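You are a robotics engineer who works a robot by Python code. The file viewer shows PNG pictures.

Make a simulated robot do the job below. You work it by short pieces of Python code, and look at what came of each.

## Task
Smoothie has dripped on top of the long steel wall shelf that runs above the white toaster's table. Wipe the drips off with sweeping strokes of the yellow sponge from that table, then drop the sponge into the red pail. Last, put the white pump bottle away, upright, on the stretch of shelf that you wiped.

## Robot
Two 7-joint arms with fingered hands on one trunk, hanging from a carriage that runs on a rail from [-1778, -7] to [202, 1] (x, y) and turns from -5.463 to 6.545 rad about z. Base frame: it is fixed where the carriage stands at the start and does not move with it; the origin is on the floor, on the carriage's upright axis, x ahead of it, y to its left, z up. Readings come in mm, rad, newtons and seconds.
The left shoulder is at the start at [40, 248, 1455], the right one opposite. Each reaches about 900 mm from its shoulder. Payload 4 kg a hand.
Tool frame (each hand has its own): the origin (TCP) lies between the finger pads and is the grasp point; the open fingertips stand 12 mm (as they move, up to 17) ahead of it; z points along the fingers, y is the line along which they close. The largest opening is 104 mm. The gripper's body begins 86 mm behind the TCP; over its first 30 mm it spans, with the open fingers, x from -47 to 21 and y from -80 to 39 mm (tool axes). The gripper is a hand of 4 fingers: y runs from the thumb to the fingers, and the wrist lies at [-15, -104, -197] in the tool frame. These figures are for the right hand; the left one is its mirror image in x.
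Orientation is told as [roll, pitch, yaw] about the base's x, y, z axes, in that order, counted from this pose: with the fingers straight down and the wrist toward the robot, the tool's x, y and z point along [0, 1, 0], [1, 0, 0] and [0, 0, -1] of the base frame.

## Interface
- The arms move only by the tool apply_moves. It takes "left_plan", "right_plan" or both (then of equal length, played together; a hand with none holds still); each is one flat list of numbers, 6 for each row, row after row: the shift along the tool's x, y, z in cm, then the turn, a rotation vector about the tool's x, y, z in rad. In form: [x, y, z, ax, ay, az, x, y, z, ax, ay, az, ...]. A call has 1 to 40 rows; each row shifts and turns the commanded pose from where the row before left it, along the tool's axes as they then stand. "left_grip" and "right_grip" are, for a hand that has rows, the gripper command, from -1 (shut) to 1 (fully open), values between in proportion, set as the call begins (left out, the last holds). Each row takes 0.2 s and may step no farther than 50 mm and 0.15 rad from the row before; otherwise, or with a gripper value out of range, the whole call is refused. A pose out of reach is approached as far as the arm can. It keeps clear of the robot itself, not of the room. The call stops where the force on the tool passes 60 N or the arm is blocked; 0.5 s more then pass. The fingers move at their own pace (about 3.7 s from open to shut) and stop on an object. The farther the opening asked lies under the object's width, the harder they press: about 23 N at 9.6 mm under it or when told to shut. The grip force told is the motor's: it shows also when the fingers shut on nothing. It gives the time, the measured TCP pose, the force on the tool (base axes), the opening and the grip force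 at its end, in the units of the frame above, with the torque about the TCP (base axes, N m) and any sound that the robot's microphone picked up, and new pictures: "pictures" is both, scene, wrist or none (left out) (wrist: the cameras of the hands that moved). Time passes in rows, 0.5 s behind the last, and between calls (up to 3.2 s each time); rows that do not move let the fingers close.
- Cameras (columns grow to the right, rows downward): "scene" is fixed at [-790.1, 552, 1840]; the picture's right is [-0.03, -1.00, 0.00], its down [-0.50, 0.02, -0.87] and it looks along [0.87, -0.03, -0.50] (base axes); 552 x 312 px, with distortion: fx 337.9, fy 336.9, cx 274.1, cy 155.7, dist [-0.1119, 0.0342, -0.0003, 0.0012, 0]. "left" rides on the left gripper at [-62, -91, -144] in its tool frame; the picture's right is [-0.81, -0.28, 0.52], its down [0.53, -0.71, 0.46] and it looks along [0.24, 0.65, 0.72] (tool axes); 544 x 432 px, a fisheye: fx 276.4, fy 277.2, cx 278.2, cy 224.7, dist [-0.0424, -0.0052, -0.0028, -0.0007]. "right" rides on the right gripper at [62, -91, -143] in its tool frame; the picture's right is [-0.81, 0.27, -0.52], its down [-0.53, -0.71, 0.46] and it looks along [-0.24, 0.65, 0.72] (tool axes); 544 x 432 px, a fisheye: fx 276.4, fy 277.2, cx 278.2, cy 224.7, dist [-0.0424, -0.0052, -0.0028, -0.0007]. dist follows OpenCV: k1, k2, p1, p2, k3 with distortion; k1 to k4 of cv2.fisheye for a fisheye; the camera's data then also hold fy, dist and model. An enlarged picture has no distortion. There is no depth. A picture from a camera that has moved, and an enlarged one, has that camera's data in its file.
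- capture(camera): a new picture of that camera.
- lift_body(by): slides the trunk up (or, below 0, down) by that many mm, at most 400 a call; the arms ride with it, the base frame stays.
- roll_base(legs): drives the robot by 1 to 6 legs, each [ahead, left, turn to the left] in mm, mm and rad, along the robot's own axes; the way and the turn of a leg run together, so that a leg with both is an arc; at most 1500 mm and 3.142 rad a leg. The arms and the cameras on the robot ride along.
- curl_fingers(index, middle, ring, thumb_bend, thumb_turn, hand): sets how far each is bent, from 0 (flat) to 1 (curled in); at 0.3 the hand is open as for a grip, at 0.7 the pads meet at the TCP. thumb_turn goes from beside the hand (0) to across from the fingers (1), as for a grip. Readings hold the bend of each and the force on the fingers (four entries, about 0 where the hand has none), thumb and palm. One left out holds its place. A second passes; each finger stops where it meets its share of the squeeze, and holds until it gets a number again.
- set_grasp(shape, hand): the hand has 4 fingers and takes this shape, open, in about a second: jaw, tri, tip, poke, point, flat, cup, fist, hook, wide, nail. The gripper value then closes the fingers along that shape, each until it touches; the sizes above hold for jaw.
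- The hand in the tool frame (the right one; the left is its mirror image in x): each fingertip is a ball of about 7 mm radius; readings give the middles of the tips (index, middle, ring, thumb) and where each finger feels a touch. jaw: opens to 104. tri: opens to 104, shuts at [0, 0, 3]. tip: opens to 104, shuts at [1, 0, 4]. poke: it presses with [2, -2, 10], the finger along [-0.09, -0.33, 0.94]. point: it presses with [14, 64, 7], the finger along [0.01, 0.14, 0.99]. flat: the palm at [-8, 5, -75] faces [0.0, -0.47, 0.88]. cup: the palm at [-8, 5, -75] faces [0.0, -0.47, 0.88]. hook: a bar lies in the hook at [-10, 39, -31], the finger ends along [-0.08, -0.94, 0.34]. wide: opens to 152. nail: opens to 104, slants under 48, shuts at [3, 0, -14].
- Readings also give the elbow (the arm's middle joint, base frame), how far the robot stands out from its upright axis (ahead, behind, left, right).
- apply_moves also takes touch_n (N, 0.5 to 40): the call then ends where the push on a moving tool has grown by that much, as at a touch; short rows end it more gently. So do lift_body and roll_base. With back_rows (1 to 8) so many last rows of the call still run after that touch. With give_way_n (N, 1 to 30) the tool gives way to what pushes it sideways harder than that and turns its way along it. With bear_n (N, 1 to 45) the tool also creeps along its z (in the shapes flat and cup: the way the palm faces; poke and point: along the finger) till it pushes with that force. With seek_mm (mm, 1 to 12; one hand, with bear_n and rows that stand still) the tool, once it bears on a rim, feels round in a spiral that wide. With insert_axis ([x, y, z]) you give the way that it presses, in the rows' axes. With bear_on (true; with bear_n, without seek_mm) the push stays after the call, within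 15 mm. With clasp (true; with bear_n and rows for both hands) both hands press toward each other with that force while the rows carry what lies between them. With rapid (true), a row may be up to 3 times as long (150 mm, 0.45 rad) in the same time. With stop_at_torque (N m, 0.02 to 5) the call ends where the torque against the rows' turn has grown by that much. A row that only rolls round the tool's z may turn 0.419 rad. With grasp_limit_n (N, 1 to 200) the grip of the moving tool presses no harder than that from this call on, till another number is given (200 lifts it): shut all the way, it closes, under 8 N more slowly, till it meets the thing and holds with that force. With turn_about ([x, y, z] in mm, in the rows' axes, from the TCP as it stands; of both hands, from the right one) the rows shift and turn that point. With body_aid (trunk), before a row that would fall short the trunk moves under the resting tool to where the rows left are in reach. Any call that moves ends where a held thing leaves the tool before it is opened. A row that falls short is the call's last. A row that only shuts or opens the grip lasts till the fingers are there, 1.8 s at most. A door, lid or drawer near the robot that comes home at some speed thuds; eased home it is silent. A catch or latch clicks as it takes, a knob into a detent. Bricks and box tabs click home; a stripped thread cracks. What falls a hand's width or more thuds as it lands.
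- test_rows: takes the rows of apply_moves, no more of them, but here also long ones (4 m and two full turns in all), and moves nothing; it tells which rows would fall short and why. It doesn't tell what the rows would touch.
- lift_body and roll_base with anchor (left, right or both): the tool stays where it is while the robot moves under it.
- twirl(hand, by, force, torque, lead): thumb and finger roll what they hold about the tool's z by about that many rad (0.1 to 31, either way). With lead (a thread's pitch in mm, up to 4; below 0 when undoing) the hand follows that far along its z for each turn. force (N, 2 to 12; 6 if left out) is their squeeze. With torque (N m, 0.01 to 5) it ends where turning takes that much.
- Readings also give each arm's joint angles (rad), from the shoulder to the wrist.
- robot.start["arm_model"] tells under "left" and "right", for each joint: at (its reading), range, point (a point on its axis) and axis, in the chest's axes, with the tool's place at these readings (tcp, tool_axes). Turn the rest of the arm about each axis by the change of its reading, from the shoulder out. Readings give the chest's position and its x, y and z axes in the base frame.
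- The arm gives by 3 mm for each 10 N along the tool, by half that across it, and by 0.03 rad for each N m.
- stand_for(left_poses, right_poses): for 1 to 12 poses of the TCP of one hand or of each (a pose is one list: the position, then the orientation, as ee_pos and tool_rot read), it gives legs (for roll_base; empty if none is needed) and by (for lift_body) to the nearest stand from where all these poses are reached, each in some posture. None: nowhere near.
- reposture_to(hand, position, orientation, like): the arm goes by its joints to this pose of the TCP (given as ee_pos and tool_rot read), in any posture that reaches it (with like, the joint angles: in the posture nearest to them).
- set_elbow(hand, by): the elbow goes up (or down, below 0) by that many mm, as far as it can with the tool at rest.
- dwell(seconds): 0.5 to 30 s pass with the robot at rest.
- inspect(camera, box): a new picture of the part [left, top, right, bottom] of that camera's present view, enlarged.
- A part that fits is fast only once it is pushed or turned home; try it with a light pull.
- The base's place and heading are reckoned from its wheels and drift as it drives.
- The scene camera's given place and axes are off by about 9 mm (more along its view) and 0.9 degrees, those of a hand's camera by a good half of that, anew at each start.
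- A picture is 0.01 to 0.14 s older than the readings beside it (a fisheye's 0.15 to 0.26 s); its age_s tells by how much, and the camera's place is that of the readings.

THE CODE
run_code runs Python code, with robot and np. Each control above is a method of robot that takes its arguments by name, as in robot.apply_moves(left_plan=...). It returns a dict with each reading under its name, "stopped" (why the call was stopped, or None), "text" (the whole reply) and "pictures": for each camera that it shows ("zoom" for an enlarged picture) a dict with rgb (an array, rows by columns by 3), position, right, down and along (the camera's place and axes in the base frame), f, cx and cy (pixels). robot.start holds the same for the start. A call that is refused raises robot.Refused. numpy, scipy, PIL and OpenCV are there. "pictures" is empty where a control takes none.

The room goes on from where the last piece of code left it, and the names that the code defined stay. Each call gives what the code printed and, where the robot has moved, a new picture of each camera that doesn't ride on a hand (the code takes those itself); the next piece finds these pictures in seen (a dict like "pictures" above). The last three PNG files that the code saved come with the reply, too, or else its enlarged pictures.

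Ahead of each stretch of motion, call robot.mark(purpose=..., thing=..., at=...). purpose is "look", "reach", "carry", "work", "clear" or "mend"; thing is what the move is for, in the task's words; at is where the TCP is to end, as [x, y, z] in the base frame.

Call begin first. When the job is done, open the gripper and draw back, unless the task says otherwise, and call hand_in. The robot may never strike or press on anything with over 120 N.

Request:
begin()

```text
The code runs in /workdir/runs/start0.
time_s: 0.0
left_ee_pos: [238.7, 305.2, 1616.5]
left_tool_rot: [-0.001, -0.001, -0.001]
left_contact_force: [-0.5, -0.3, -0.7]
left_wrist_torque: [0.01, 0.03, -0.06]
left_gripper_width: 103.5
left_grip_force: 0.1
left_shape: jaw
left_bend: [0.3, 0.3, 0.3, 0.3, 0.97]
left_finger forces: [0.0, 0.1, 0.0, 0.0, 0.0, 0.0]
left_fingertips: [[-5.6, 57.3, 3.3], [11.4, 58.5, 3.5], [28.0, 59.8, 0.0], [-0.2, -59.0, 1.9]]
left_joint angles: [0.728, 2.054, 0.445, 2.142, -0.876, 1.702, -2.431]
left_elbow: [-49.0, 530.5, 1592.3]
right_ee_pos: [500.7, 31.1, 1559.5]
right_tool_rot: [0.0, 0.001, -0.001]
right_contact_force: [-0.5, -0.6, 0.7]
right_wrist_torque: [0.04, -0.03, -0.02]
right_gripper_width: 103.6
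right_grip_force: 0.0
right_shape: jaw
right_bend: [0.3, 0.3, 0.3, 0.3, 0.97]
right_finger forces: [0.0, 0.0, 0.1, 0.0, 0.0, 0.0]
right_fingertips: [[5.6, 58.7, 3.1], [-11.4, 59.3, 3.4], [-27.9, 58.4, -0.7], [0.4, -59.6, 1.7]]
right_joint angles: [2.065, 0.244, -1.312, 1.506, -1.735, 1.778, -1.916]
right_elbow: [321.1, -298.4, 1613.8]
trunk travel left (down, up): [-577.0, 186.0]
robot x, y, heading: [-1.2, 2.1, 0.001]
stands out: [576.0, 119.0, 612.0, 370.0]
chest position: [-1.1, -0.4, 1455.4]
chest axes: [[1.0, 0.0, 0.0], [0.0, 1.0, 0.0], [0.0, 0.0, 1.0]]
at 0 s; pictures: scene
```

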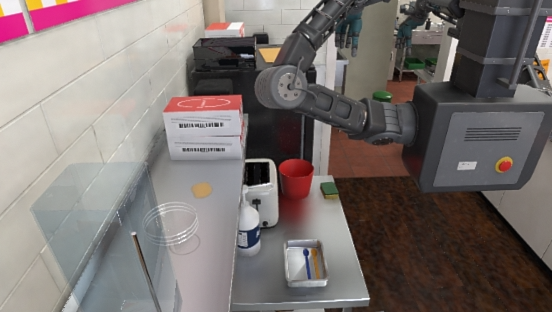

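```python
from PIL import Image
import json
print(robot.start.keys())
print(robot.start['arm_model'])
p=robot.start['pictures']['scene']
print({k:v for k,v in p.items() if k!='rgb'})
def save(p,name,s=1):
    im=Image.fromarray(p['rgb'])
    if s!=1: im=im.resize((int(im.width*s),int(im.height*s)),Image.LANCZOS)
    im.save(name)
save(p,'scene.png',2.5)
pl=robot.capture(camera='left')['pictures']['left']; pr=robot.capture(camera='right')['pictures']['right']
print({k:v for k,v in pl.items() if k!='rgb'})
print({k:v for k,v in pr.items() if k!='rgb'})
save(pl,'l.png',2);save(pr,'r.png',2)
```

```text
dict_keys(['stopped', 'text', 'time_s', 'left_ee_pos', 'left_tool_rot', 'left_contact_force', 'left_wrist_torque', 'left_gripper_width', 'left_grip_force', 'left_shape', 'left_bend', 'left_finger forces', 'left_fingertips', 'left_joint angles', 'left_elbow', 'right_ee_pos', 'right_tool_rot', 'right_contact_force', 'right_wrist_torque', 'right_gripper_width', 'right_grip_force', 'right_shape', 'right_bend', 'right_finger forces', 'right_fingertips', 'right_joint angles', 'right_elbow', 'trunk travel left (down, up)', 'robot x, y, heading', 'stands out', 'chest position', 'chest axes', 'pictures', 'arm_model'])
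{'left': {'at': [0.7278, 2.05373, 0.44471, 2.14169, -0.87563, 1.7017, -2.43107], 'range': [[-1.15192, 2.96706], [-0.40143, 2.56563], [-2.56563, 2.56563], [0.03491, 2.51327], [-2.86234, 2.86234], [-2.00713, 2.00713], [-3.00197, 3.00197]], 'point': [[40.0, 176.5, 0.0], [40.0, 248.3, 0.0], [9.9, 334.5, 33.8], [-47.3, 529.5, 139.7], [10.3, 476.4, 226.1], [134.8, 321.8, 359.3], [167.9, 321.7, 315.4]], 'axis': [[0.0, -1.0, 0.0], [0.7467, 0.0, 0.6652], [0.3089, -0.8857, -0.3467], [0.853, 0.4192, -0.3109], [-0.5209, 0.6467, -0.5572], [0.5214, 0.7579, 0.3922], [-0.6022, 0.0011, 0.7984]], 'slides': [False, False, False, False, False, False, False], 'tcp': [239.3, 306.5, 162.1], 'tool_axes': [[0.0008, 1.0, -0.0008], [1.0, -0.0008, 0.0005], [0.0005, -0.0008, -1.0]]}, 'right': {'at': [2.06525, 0.24522, -1.31336, 1.50674, -1.73556, 1.77884, -1.91637], 'range': [[-1.15192, 2.96706], [-0.40143, 2.56563], [-2.56563, 2.56563], [0.03491, 2.51327], [-2.86234, 2.86234], [-2.00713, 2.00713], [-3.00197, 3.00197]], 'point': [[40.0, -176.5, 0.0], [40.0, -248.3, 0.0], [123.1, -271.9, 44.8], [319.7, -298.2, 159.7], [361.6, -203.9, 214.1], [395.1, 16.1, 301.2], [428.2, 16.1, 257.3]], 'axis': [[0.0, -1.0, 0.0], [0.4745, 0.0, -0.8803], [0.8539, -0.2427, 0.4603], [-0.5132, -0.247, 0.8219], [0.1404, 0.9206, 0.3643], [-0.7511, 0.3387, -0.5667], [0.6022, -0.0003, -0.7984]], 'slides': [False, False, False, False, False, False, False], 'tcp': [499.6, 31.1, 104.0], 'tool_axes': [[0.0001, 1.0, -0.0003], [1.0, -0.0001, 0.0005], [0.0005, -0.0003, -1.0]]}}
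{'position': array([-790.1,  552. , 1840. ]), 'right': array([-0.0313, -0.9995,  0.    ]), 'down': array([-0.4973,  0.0156, -0.8674]), 'along': array([ 0.867 , -0.0271, -0.4976]), 'f': 337.9, 'cx': 274.1, 'cy': 155.7, 'fy': 336.9, 'dist': array([-0.1119,  0.0342, -0.0003,  0.0012,  0.    ]), 'model': 'radial', 'age_s': 0.121}
{'position': array([ 148.3,  244.8, 1761.4]), 'right': array([-0.2761, -0.8111, -0.5156]), 'down': array([-0.7128,  0.5327, -0.4562]), 'along': array([ 0.6448,  0.2415, -0.7253]), 'f': 276.4, 'cx': 278.2, 'cy': 224.7, 'fy': 277.2, 'dist': array([-0.0424, -0.0052, -0.0028, -0.0007]), 'model': 'fisheye', 'age_s': 0.256}
{'position': array([ 408.7,   93.3, 1701.7]), 'right': array([ 0.2741, -0.8097,  0.5189]), 'down': array([-0.7134, -0.533 , -0.4549]), 'along': array([ 0.645 , -0.2454, -0.7237]), 'f': 276.4, 'cx': 278.2, 'cy': 224.7, 'fy': 277.2, 'dist': array([-0.0424, -0.0052, -0.0028, -0.0007]), 'model': 'fisheye', 'age_s': 0.194}
at 0 s; pictures: scene.png, l.png, r.png
```

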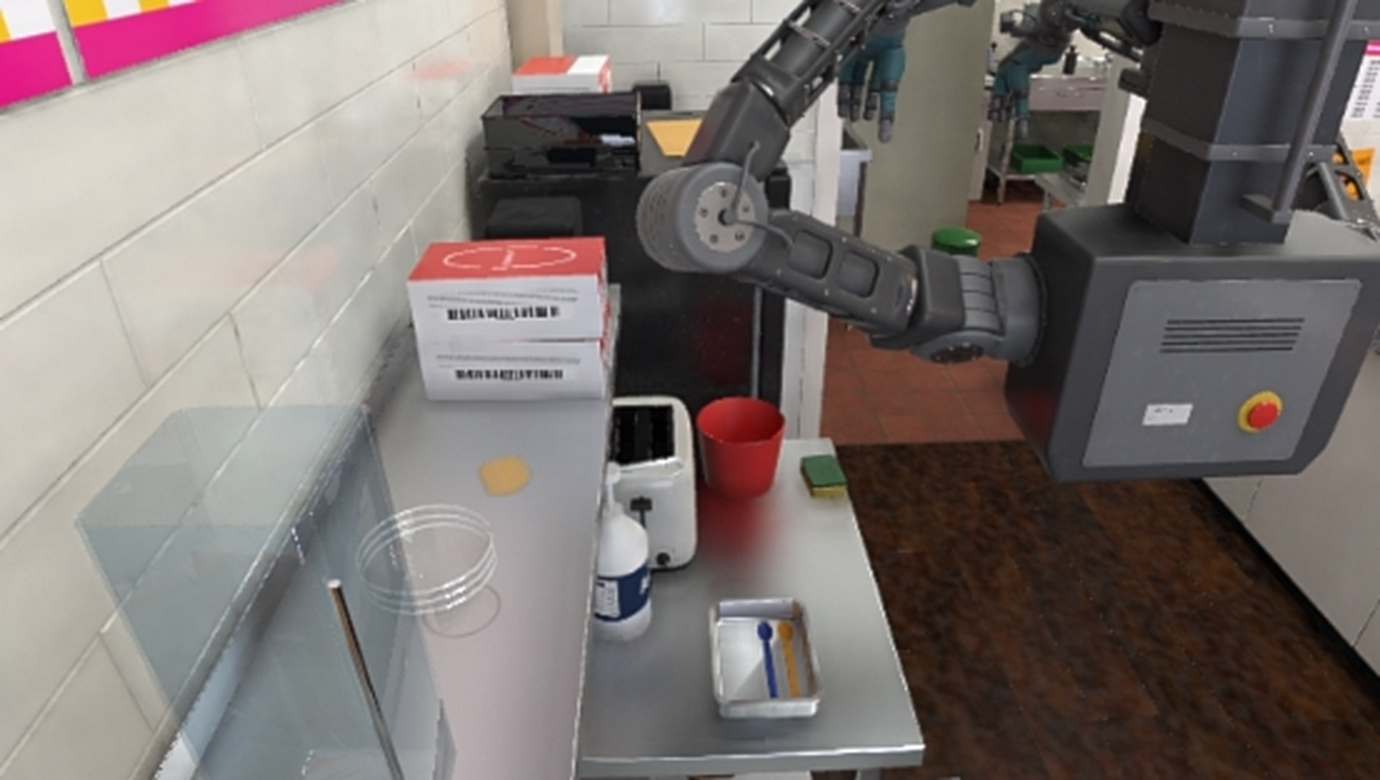

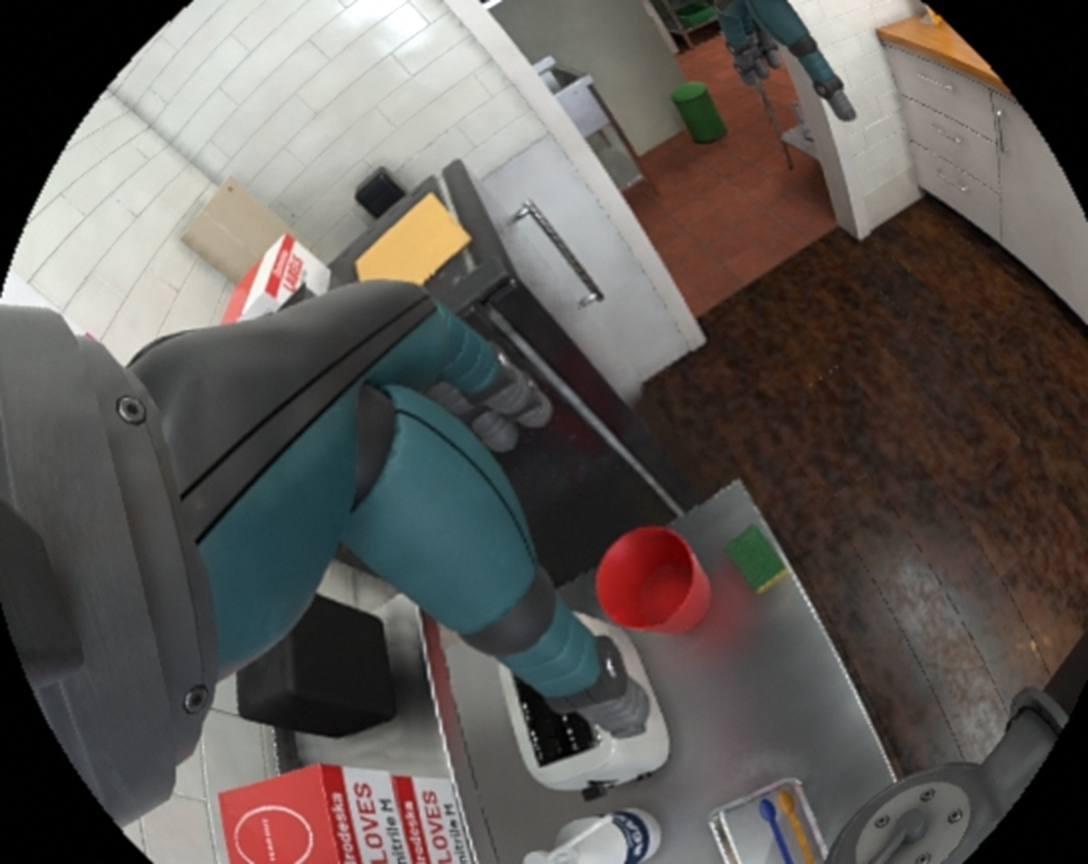

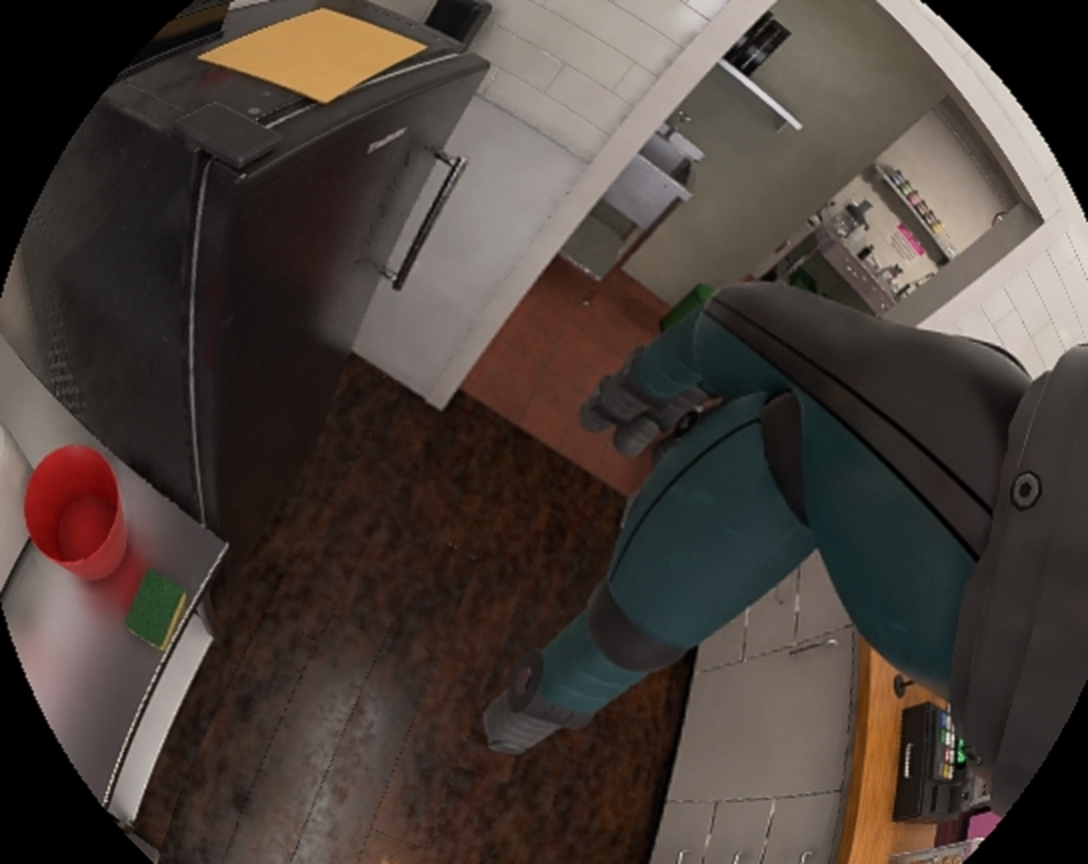

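```python
ps0=robot.start['pictures']['scene'];pl0=pl;pr0=pr
z1=robot.inspect(camera='scene',box=[120,140,260,270])['pictures']['zoom']
z2=robot.inspect(camera='scene',box=[215,170,295,270])['pictures']['zoom']
z3=robot.inspect(camera='scene',box=[265,145,355,215])['pictures']['zoom']
for z in (z1,z2,z3): print(z['rgb'].shape,{k:v for k,v in z.items() if k!='rgb'})
save(z1,'z1.png',2);save(z2,'z2.png',2);save(z3,'z3.png',2)
```

```text
(315, 552, 3) {'position': array([-790.1,  552. , 1840. ]), 'right': array([-0.0313, -0.9995,  0.    ]), 'down': array([-0.4973,  0.0156, -0.8674]), 'along': array([ 0.867 , -0.0271, -0.4976]), 'f': 786.8, 'cx': 478.6, 'cy': 37.4, 'age_s': 0.121}
(315, 552, 3) {'position': array([-790.1,  552. , 1840. ]), 'right': array([-0.0313, -0.9995,  0.    ]), 'down': array([-0.4973,  0.0156, -0.8674]), 'along': array([ 0.867 , -0.0271, -0.4976]), 'f': 1038.9, 'cx': 336.0, 'cy': -44.1, 'age_s': 0.121}
(315, 552, 3) {'position': array([-790.1,  552. , 1840. ]), 'right': array([-0.0313, -0.9995,  0.    ]), 'down': array([-0.4973,  0.0156, -0.8674]), 'along': array([ 0.867 , -0.0271, -0.4976]), 'f': 1500.3, 'cx': 115.0, 'cy': 47.9, 'age_s': 0.121}
at 0 s; pictures: z1.png, z2.png, z3.png
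```

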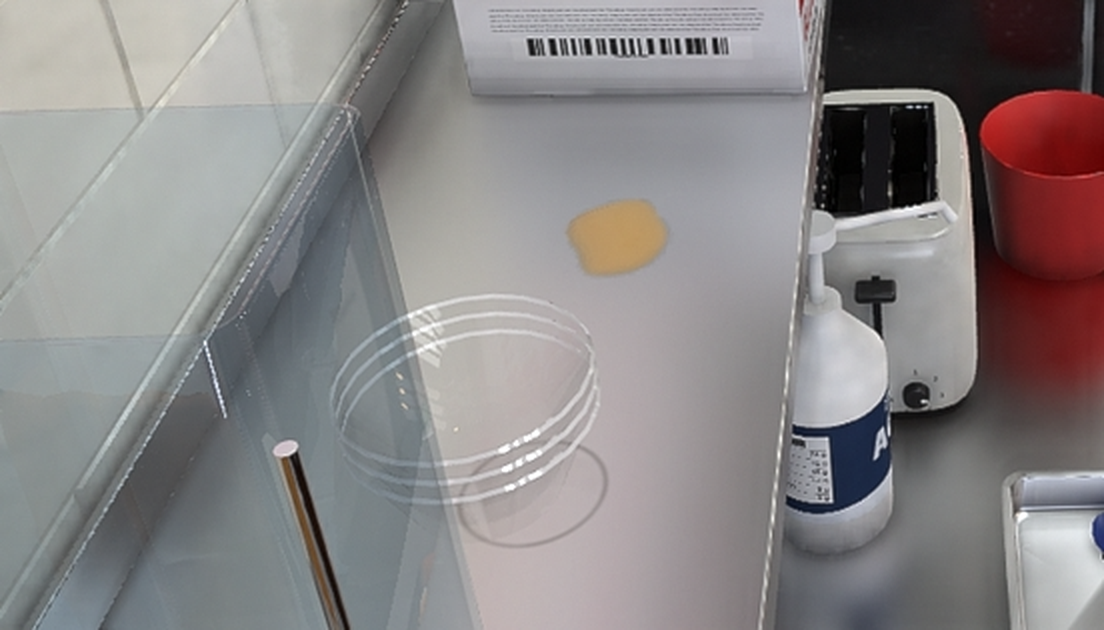

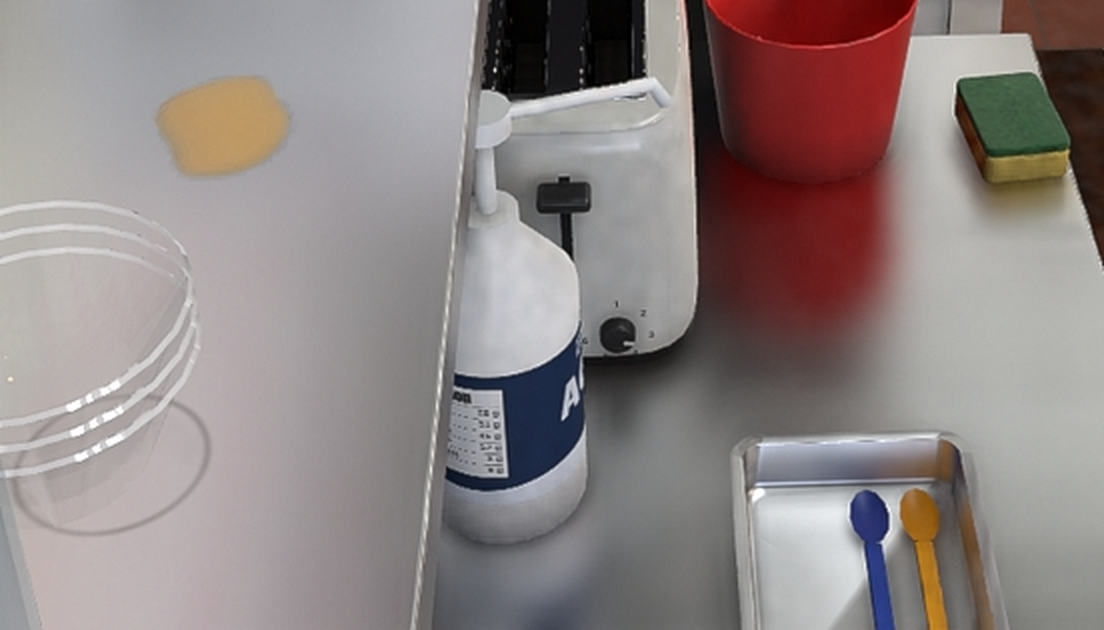

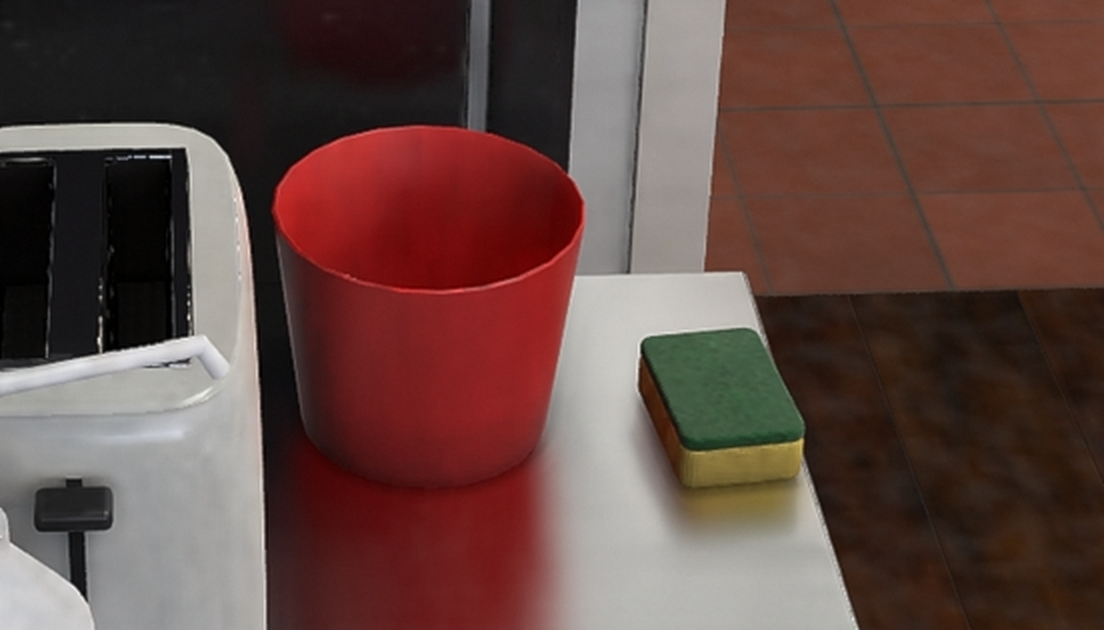

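```python
zl1=robot.inspect(camera='left',box=[290,230,410,330])['pictures']['zoom']
zl2=robot.inspect(camera='left',box=[100,330,350,432])['pictures']['zoom']
zr1=robot.inspect(camera='right',box=[5,215,125,335])['pictures']['zoom']
for z in (zl1,zl2,zr1): print(z['rgb'].shape,{k:v for k,v in z.items() if k!='rgb'})
save(zl1,'z1.png',2);save(zl2,'z2.png',2);save(zr1,'z3.png',2)
```

```text
(544, 544, 3) {'position': array([ 148.3,  244.8, 1761.4]), 'right': array([-0.2761, -0.8111, -0.5156]), 'down': array([-0.7128,  0.5327, -0.4562]), 'along': array([ 0.6448,  0.2415, -0.7253]), 'f': 1054.8, 'cx': -45.2, 'cy': 26.8, 'age_s': 0.256}
(544, 544, 3) {'position': array([ 148.3,  244.8, 1761.4]), 'right': array([-0.2761, -0.8111, -0.5156]), 'down': array([-0.7128,  0.5327, -0.4562]), 'along': array([ 0.6448,  0.2415, -0.7253]), 'f': 367.1, 'cx': 415.3, 'cy': -44.1, 'age_s': 0.256}
(544, 544, 3) {'position': array([ 408.7,   93.3, 1701.7]), 'right': array([ 0.2741, -0.8097,  0.5189]), 'down': array([-0.7134, -0.533 , -0.4549]), 'along': array([ 0.645 , -0.2454, -0.7237]), 'f': 246.6, 'cx': 528.6, 'cy': 15.0, 'age_s': 0.194}
at 0 s; pictures: z1.png, z2.png, z3.png
```

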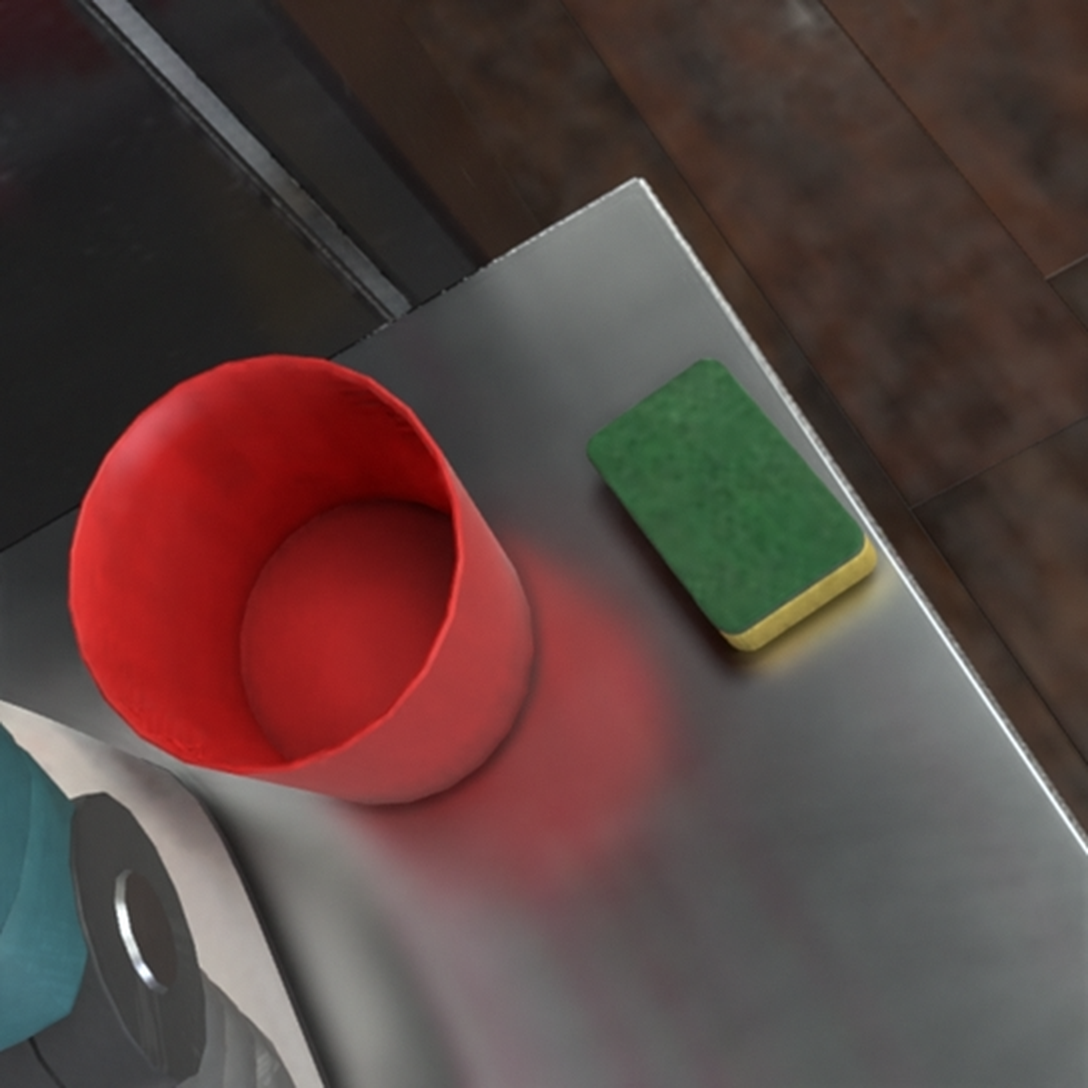

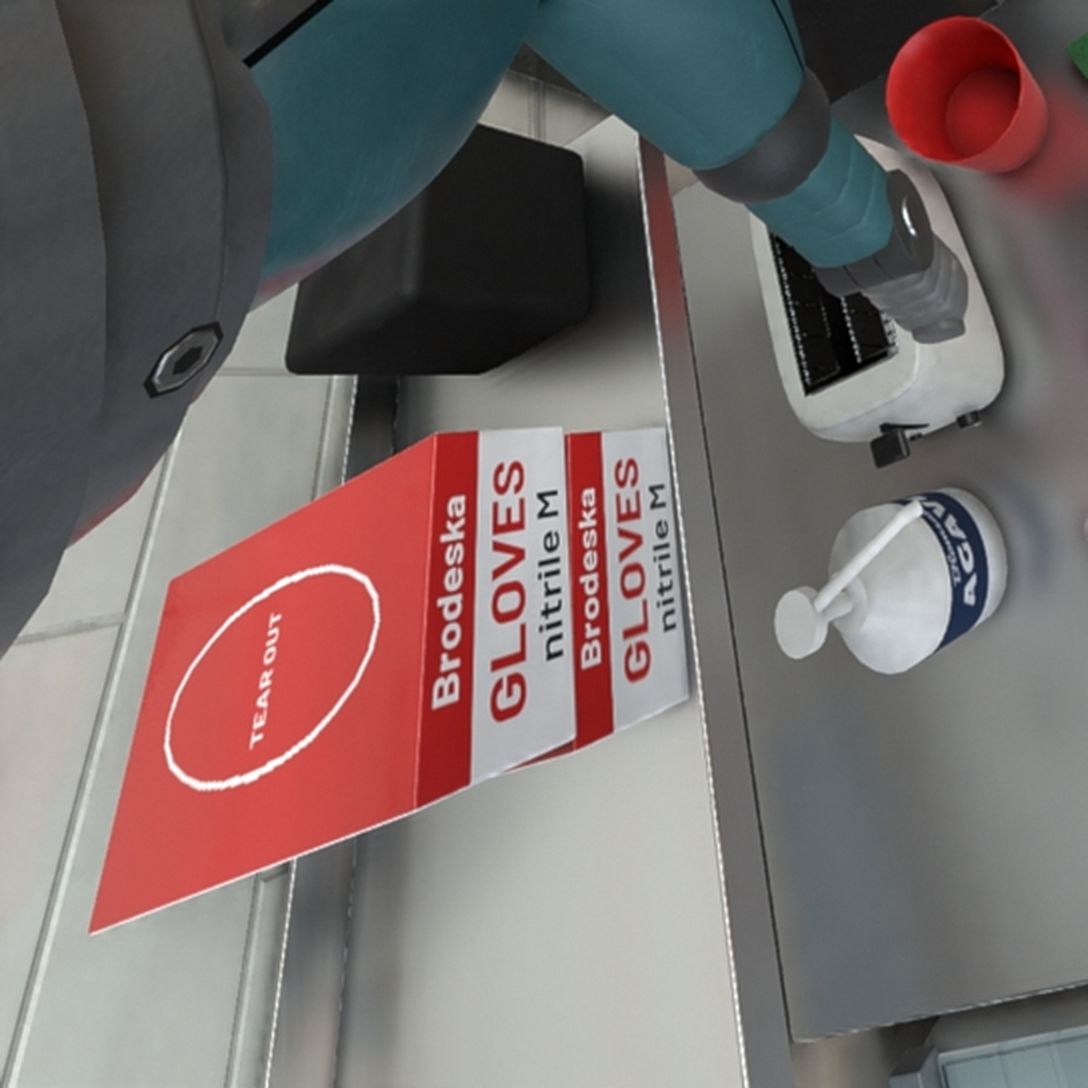

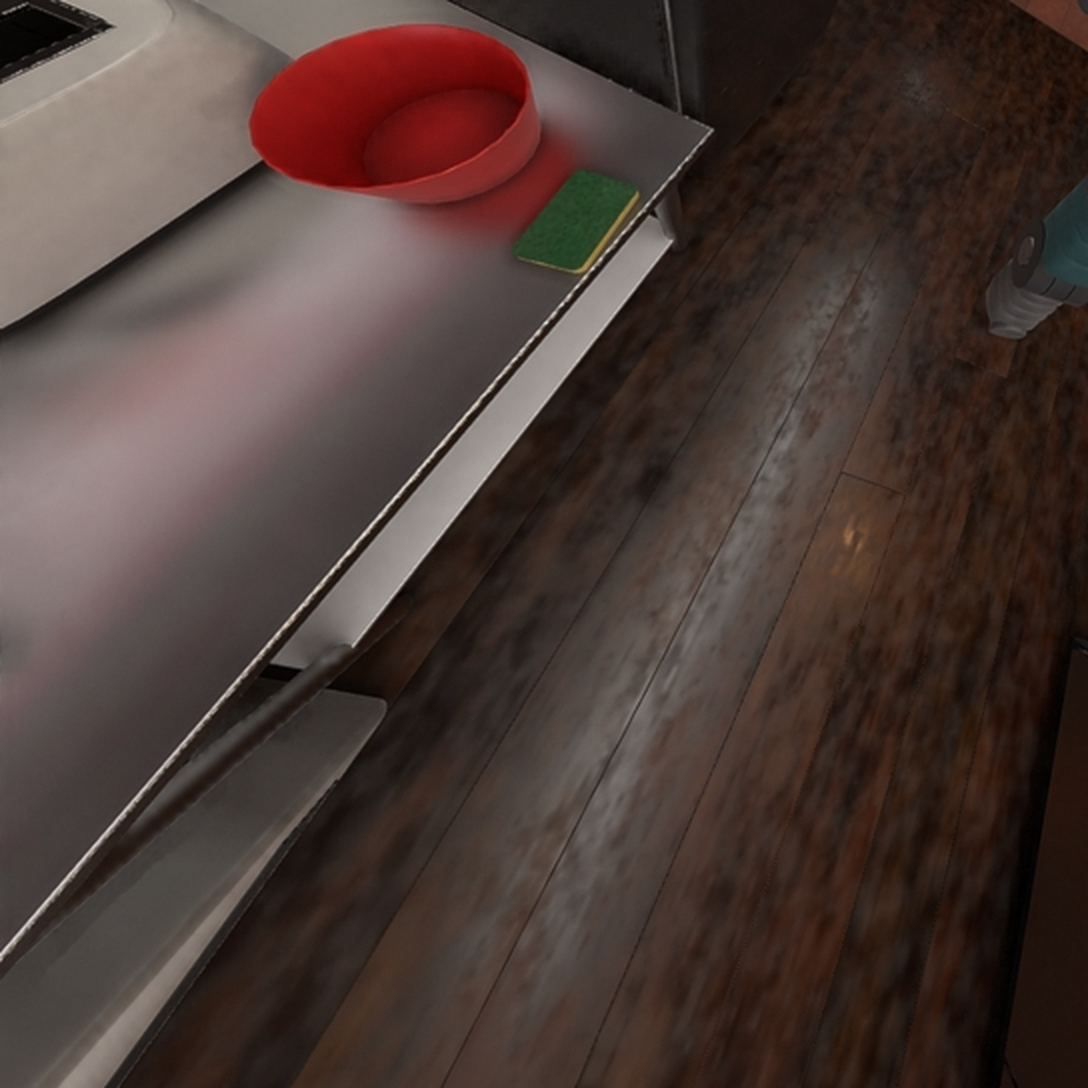

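```python
import cv2
from scipy.spatial.transform import Rotation as Rot, Slerp
np.set_printoptions(precision=1,suppress=True)
def ray(p,u,v,s=1):
    if s!=1: u=(u+.5)/s-.5; v=(v+.5)/s-.5
    fx=p['f'];fy=p.get('fy',fx)
    K=np.array([[fx,0,p['cx']],[0,fy,p['cy']],[0,0,1.]])
    pt=np.array([[[u,v]]],float)
    m=p.get('model')
    if m=='fisheye': x,y=cv2.fisheye.undistortPoints(pt,K,np.array(p['dist'],float))[0,0]
    elif m=='radial': x,y=cv2.undistortPoints(pt,K,np.array(p['dist'],float))[0,0]
    else: x,y=(u-p['cx'])/fx,(v-p['cy'])/fy
    d=x*np.array(p['right'])+y*np.array(p['down'])+np.array(p['along'])
    return np.array(p['position'],float),d/np.linalg.norm(d)
def proj(p,X,s=1):
    X=np.atleast_2d(X).astype(float)-p['position']
    c=np.stack([X@p['right'],X@p['down'],X@p['along']],1)
    fx=p['f'];fy=p.get('fy',fx)
    K=np.array([[fx,0,p['cx']],[0,fy,p['cy']],[0,0,1.]])
    m=p.get('model')
    if m=='fisheye': uv=cv2.fisheye.projectPoints(c[None],np.zeros(3),np.zeros(3),K,np.array(p['dist'],float))[0][0]
    elif m=='radial': uv=cv2.projectPoints(c,np.zeros(3),np.zeros(3),K,np.array(p['dist'],float))[0][:,0]
    else: uv=np.stack([c[:,0]/c[:,2]*fx+p['cx'],c[:,1]/c[:,2]*fy+p['cy']],1)
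    return (uv+.5)*s-.5
def tri(*rs):
    A=np.zeros((3,3));b=np.zeros(3)
    for o,d in rs:
        M=np.eye(3)-np.outer(d,d);A+=M;b+=M@o
    X=np.linalg.solve(A,b)
    return X,[round(float(np.linalg.norm(np.cross(X-o,d))),1) for o,d in rs]
def onz(r,z):
    o,d=r;return o+d*(z-o[2])/d[2]
print('table corner',tri(ray(z3,744,272,2),ray(zl1,640,178,2),ray(zr1,713,129,2)))
print(' l,r',tri(ray(zl1,640,178,2),ray(zr1,713,129,2)))
print(' s,l',tri(ray(z3,744,272,2),ray(zl1,640,178,2)))
for n,a,b,c in [('far-in',(638,337),(583,442),(578,167)),('far-out',(756,327),(712,353),(640,182)),('near-out',(808,438),(870,545),(580,272)),('near-in',(684,450),(727,640),(509,256))]:
    print(n,tri(ray(z3,*a,2),ray(zl1,*b,2),ray(zr1,*c,2)))
print('box low front corner',tri(ray(z1,806,93,2),ray(zl2,689,699,2)))
print('box top front near',tri(ray(ps0,599,273,2.5),ray(zl2,414,809,2)))
print('box top back near',tri(ray(ps0,408,280,2.5),ray(zl2,90,934,2)))
print('box top back far',tri(ray(ps0,430,243,2.5),ray(zl2,171,581,2)))
print('box top front far',tri(ray(ps0,604,237,2.5),ray(zl2,435,433,2)))
print('nozzle bend',tri(ray(z2,651,84,2),ray(zl2,917,505,2)))
print('pump top',tri(ray(z2,479,105,2),ray(zl2,795,624,2)))
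```

```text
table corner (array([609.4, 231.3, 920.8]), [10.6, 6.9, 6.5])
 l,r (array([620.4, 238.5, 897.2]), [1.3, 1.3])
 s,l (array([599.6, 230.6, 927.7]), [7.8, 7.8])
far-in (array([504.3, 307.3, 951.2]), [9.5, 5.0, 6.4])
far-out (array([513.4, 246.4, 949.8]), [12.2, 6.6, 9.4])
near-out (array([420.3, 235.2, 944.9]), [10.4, 7.0, 5.2])
near-in (array([412.6, 297.2, 945.2]), [8.9, 6.1, 3.9])
box low front corner (array([ 120.2,  629.4, 1310.5]), [6.0, 6.0])
box top front near (array([ 127.5,  626.9, 1476.3]), [4.7, 4.7])
box top back near (array([ 124.1,  849.2, 1474.2]), [5.2, 5.2])
box top back far (array([ 249.4,  852.6, 1473.7]), [4.6, 4.6])
box top front far (array([ 252.2,  627.8, 1476.3]), [4.8, 4.8])
nozzle bend (array([ 166.8,  534.4, 1180.9]), [0.4, 0.4])
pump top (array([ 130.6,  631.6, 1198.3]), [5.6, 5.6])
at 0 s; pictures: none, as the robot has not moved
```

```python
z4=robot.inspect(camera='scene',box=[325,0,425,62])['pictures']['zoom']
z5=robot.inspect(camera='scene',box=[150,158,250,214])['pictures']['zoom']
z6=robot.inspect(camera='scene',box=[225,225,380,312])['pictures']['zoom']
def Rtool(rpy):
    R0=np.array([[0,1,0],[1,0,0],[0,0,-1.]]).T
    return Rot.from_euler('xyz',rpy).as_matrix()@R0
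st=robot.start
from PIL import ImageDraw
def mark(p,pts,name,s=2,col='red'):
    im=Image.fromarray(p['rgb']);im=im.resize((int(im.width*s),int(im.height*s)),Image.LANCZOS)
    d=ImageDraw.Draw(im)
    for u,v in proj(p,pts,s): d.ellipse([u-2,v-2,u+2,v+2],fill=col)
    im.save(name)
def tips(r,h): return np.array(r[h+'_ee_pos'])+np.array(r[h+'_fingertips'])@Rtool(r[h+'_tool_rot']).T
T=np.vstack([tips(st,'left'),tips(st,'right')])
print(T,proj(z4,T,2))
mark(z4,T,'z1.png');save(z5,'z2.png',2);save(z6,'z3.png',2)
```

```text
[[ 296.   299.5 1613.3]
 [ 297.2  316.5 1613. ]
 [ 298.5  333.1 1616.5]
 [ 179.7  305.1 1614.5]
 [ 559.4   36.6 1556.3]
 [ 560.    19.6 1556. ]
 [ 559.1    3.1 1560.1]
 [ 441.1   31.6 1557.9]] [[229.5 484.9]
 [178.9 485.1]
 [130.5 474. ]
 [291.6 561.6]
 [702.3 486.4]
 [741.4 486.5]
 [782.5 476.7]
 [819.1 547.1]]
at 0 s; pictures: z1.png, z2.png, z3.png
```

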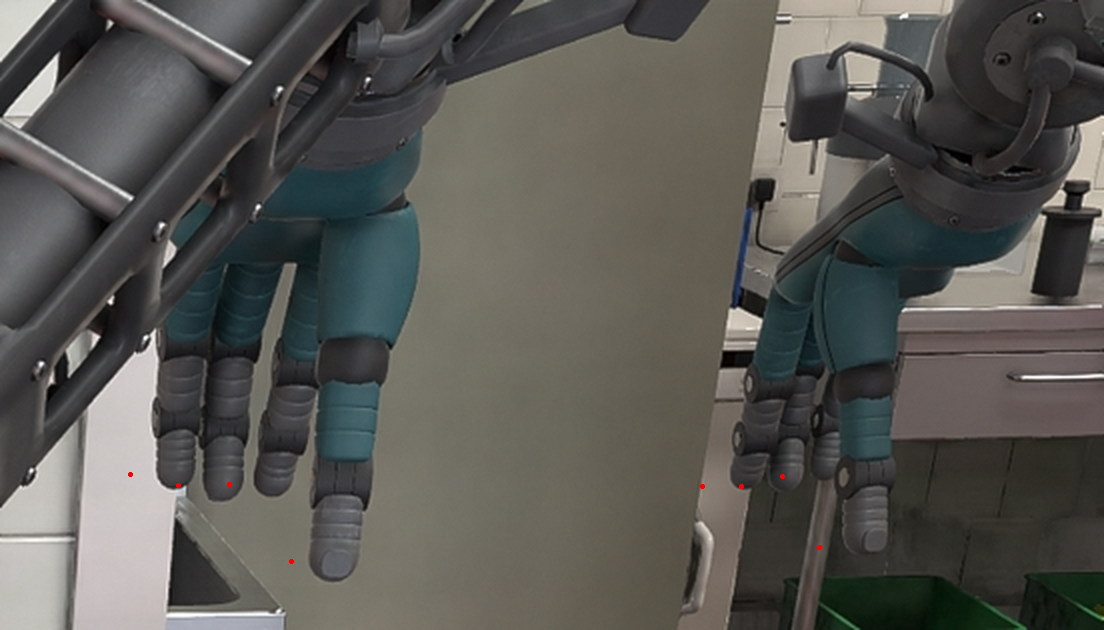

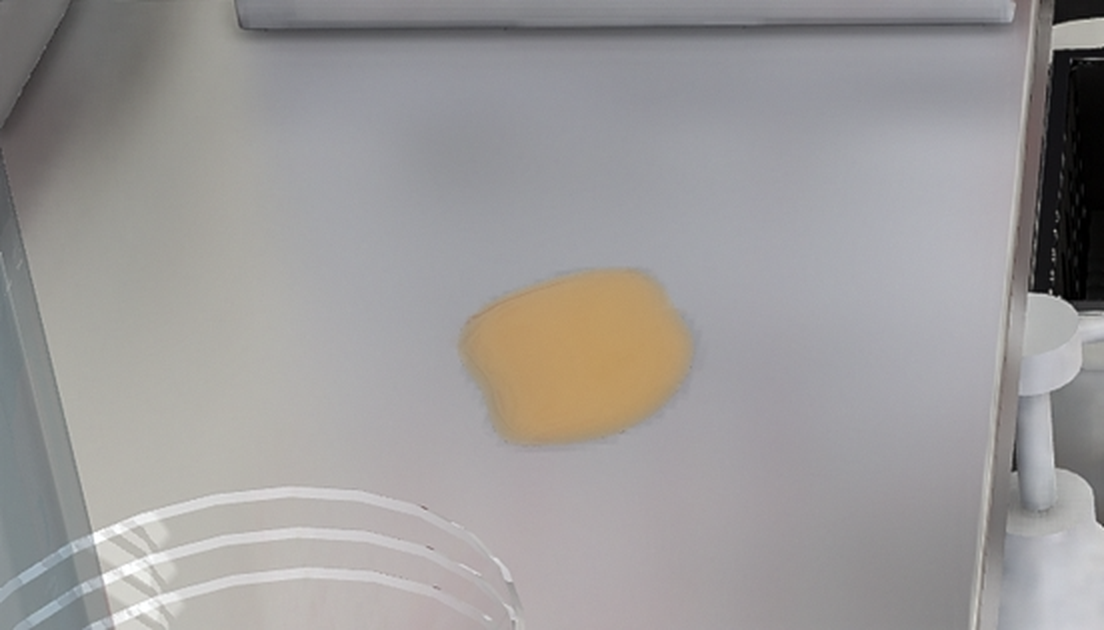

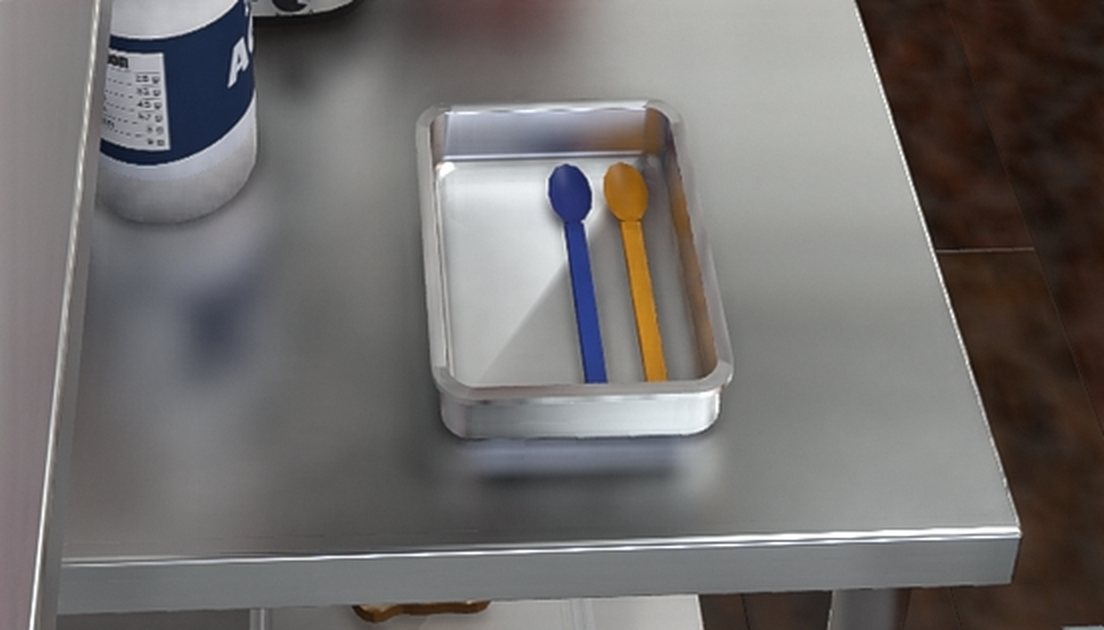

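```python
zl3=robot.inspect(camera='left',box=[255,365,425,432])['pictures']['zoom']
zl4=robot.inspect(camera='left',box=[170,70,370,200])['pictures']['zoom']
zr2=robot.inspect(camera='right',box=[90,0,260,215])['pictures']['zoom']
save(zl3,'z1.png',2);save(zl4,'z2.png',2);save(zr2,'z3.png',2)
```

```text
at 0 s; pictures: z1.png, z2.png, z3.png
```

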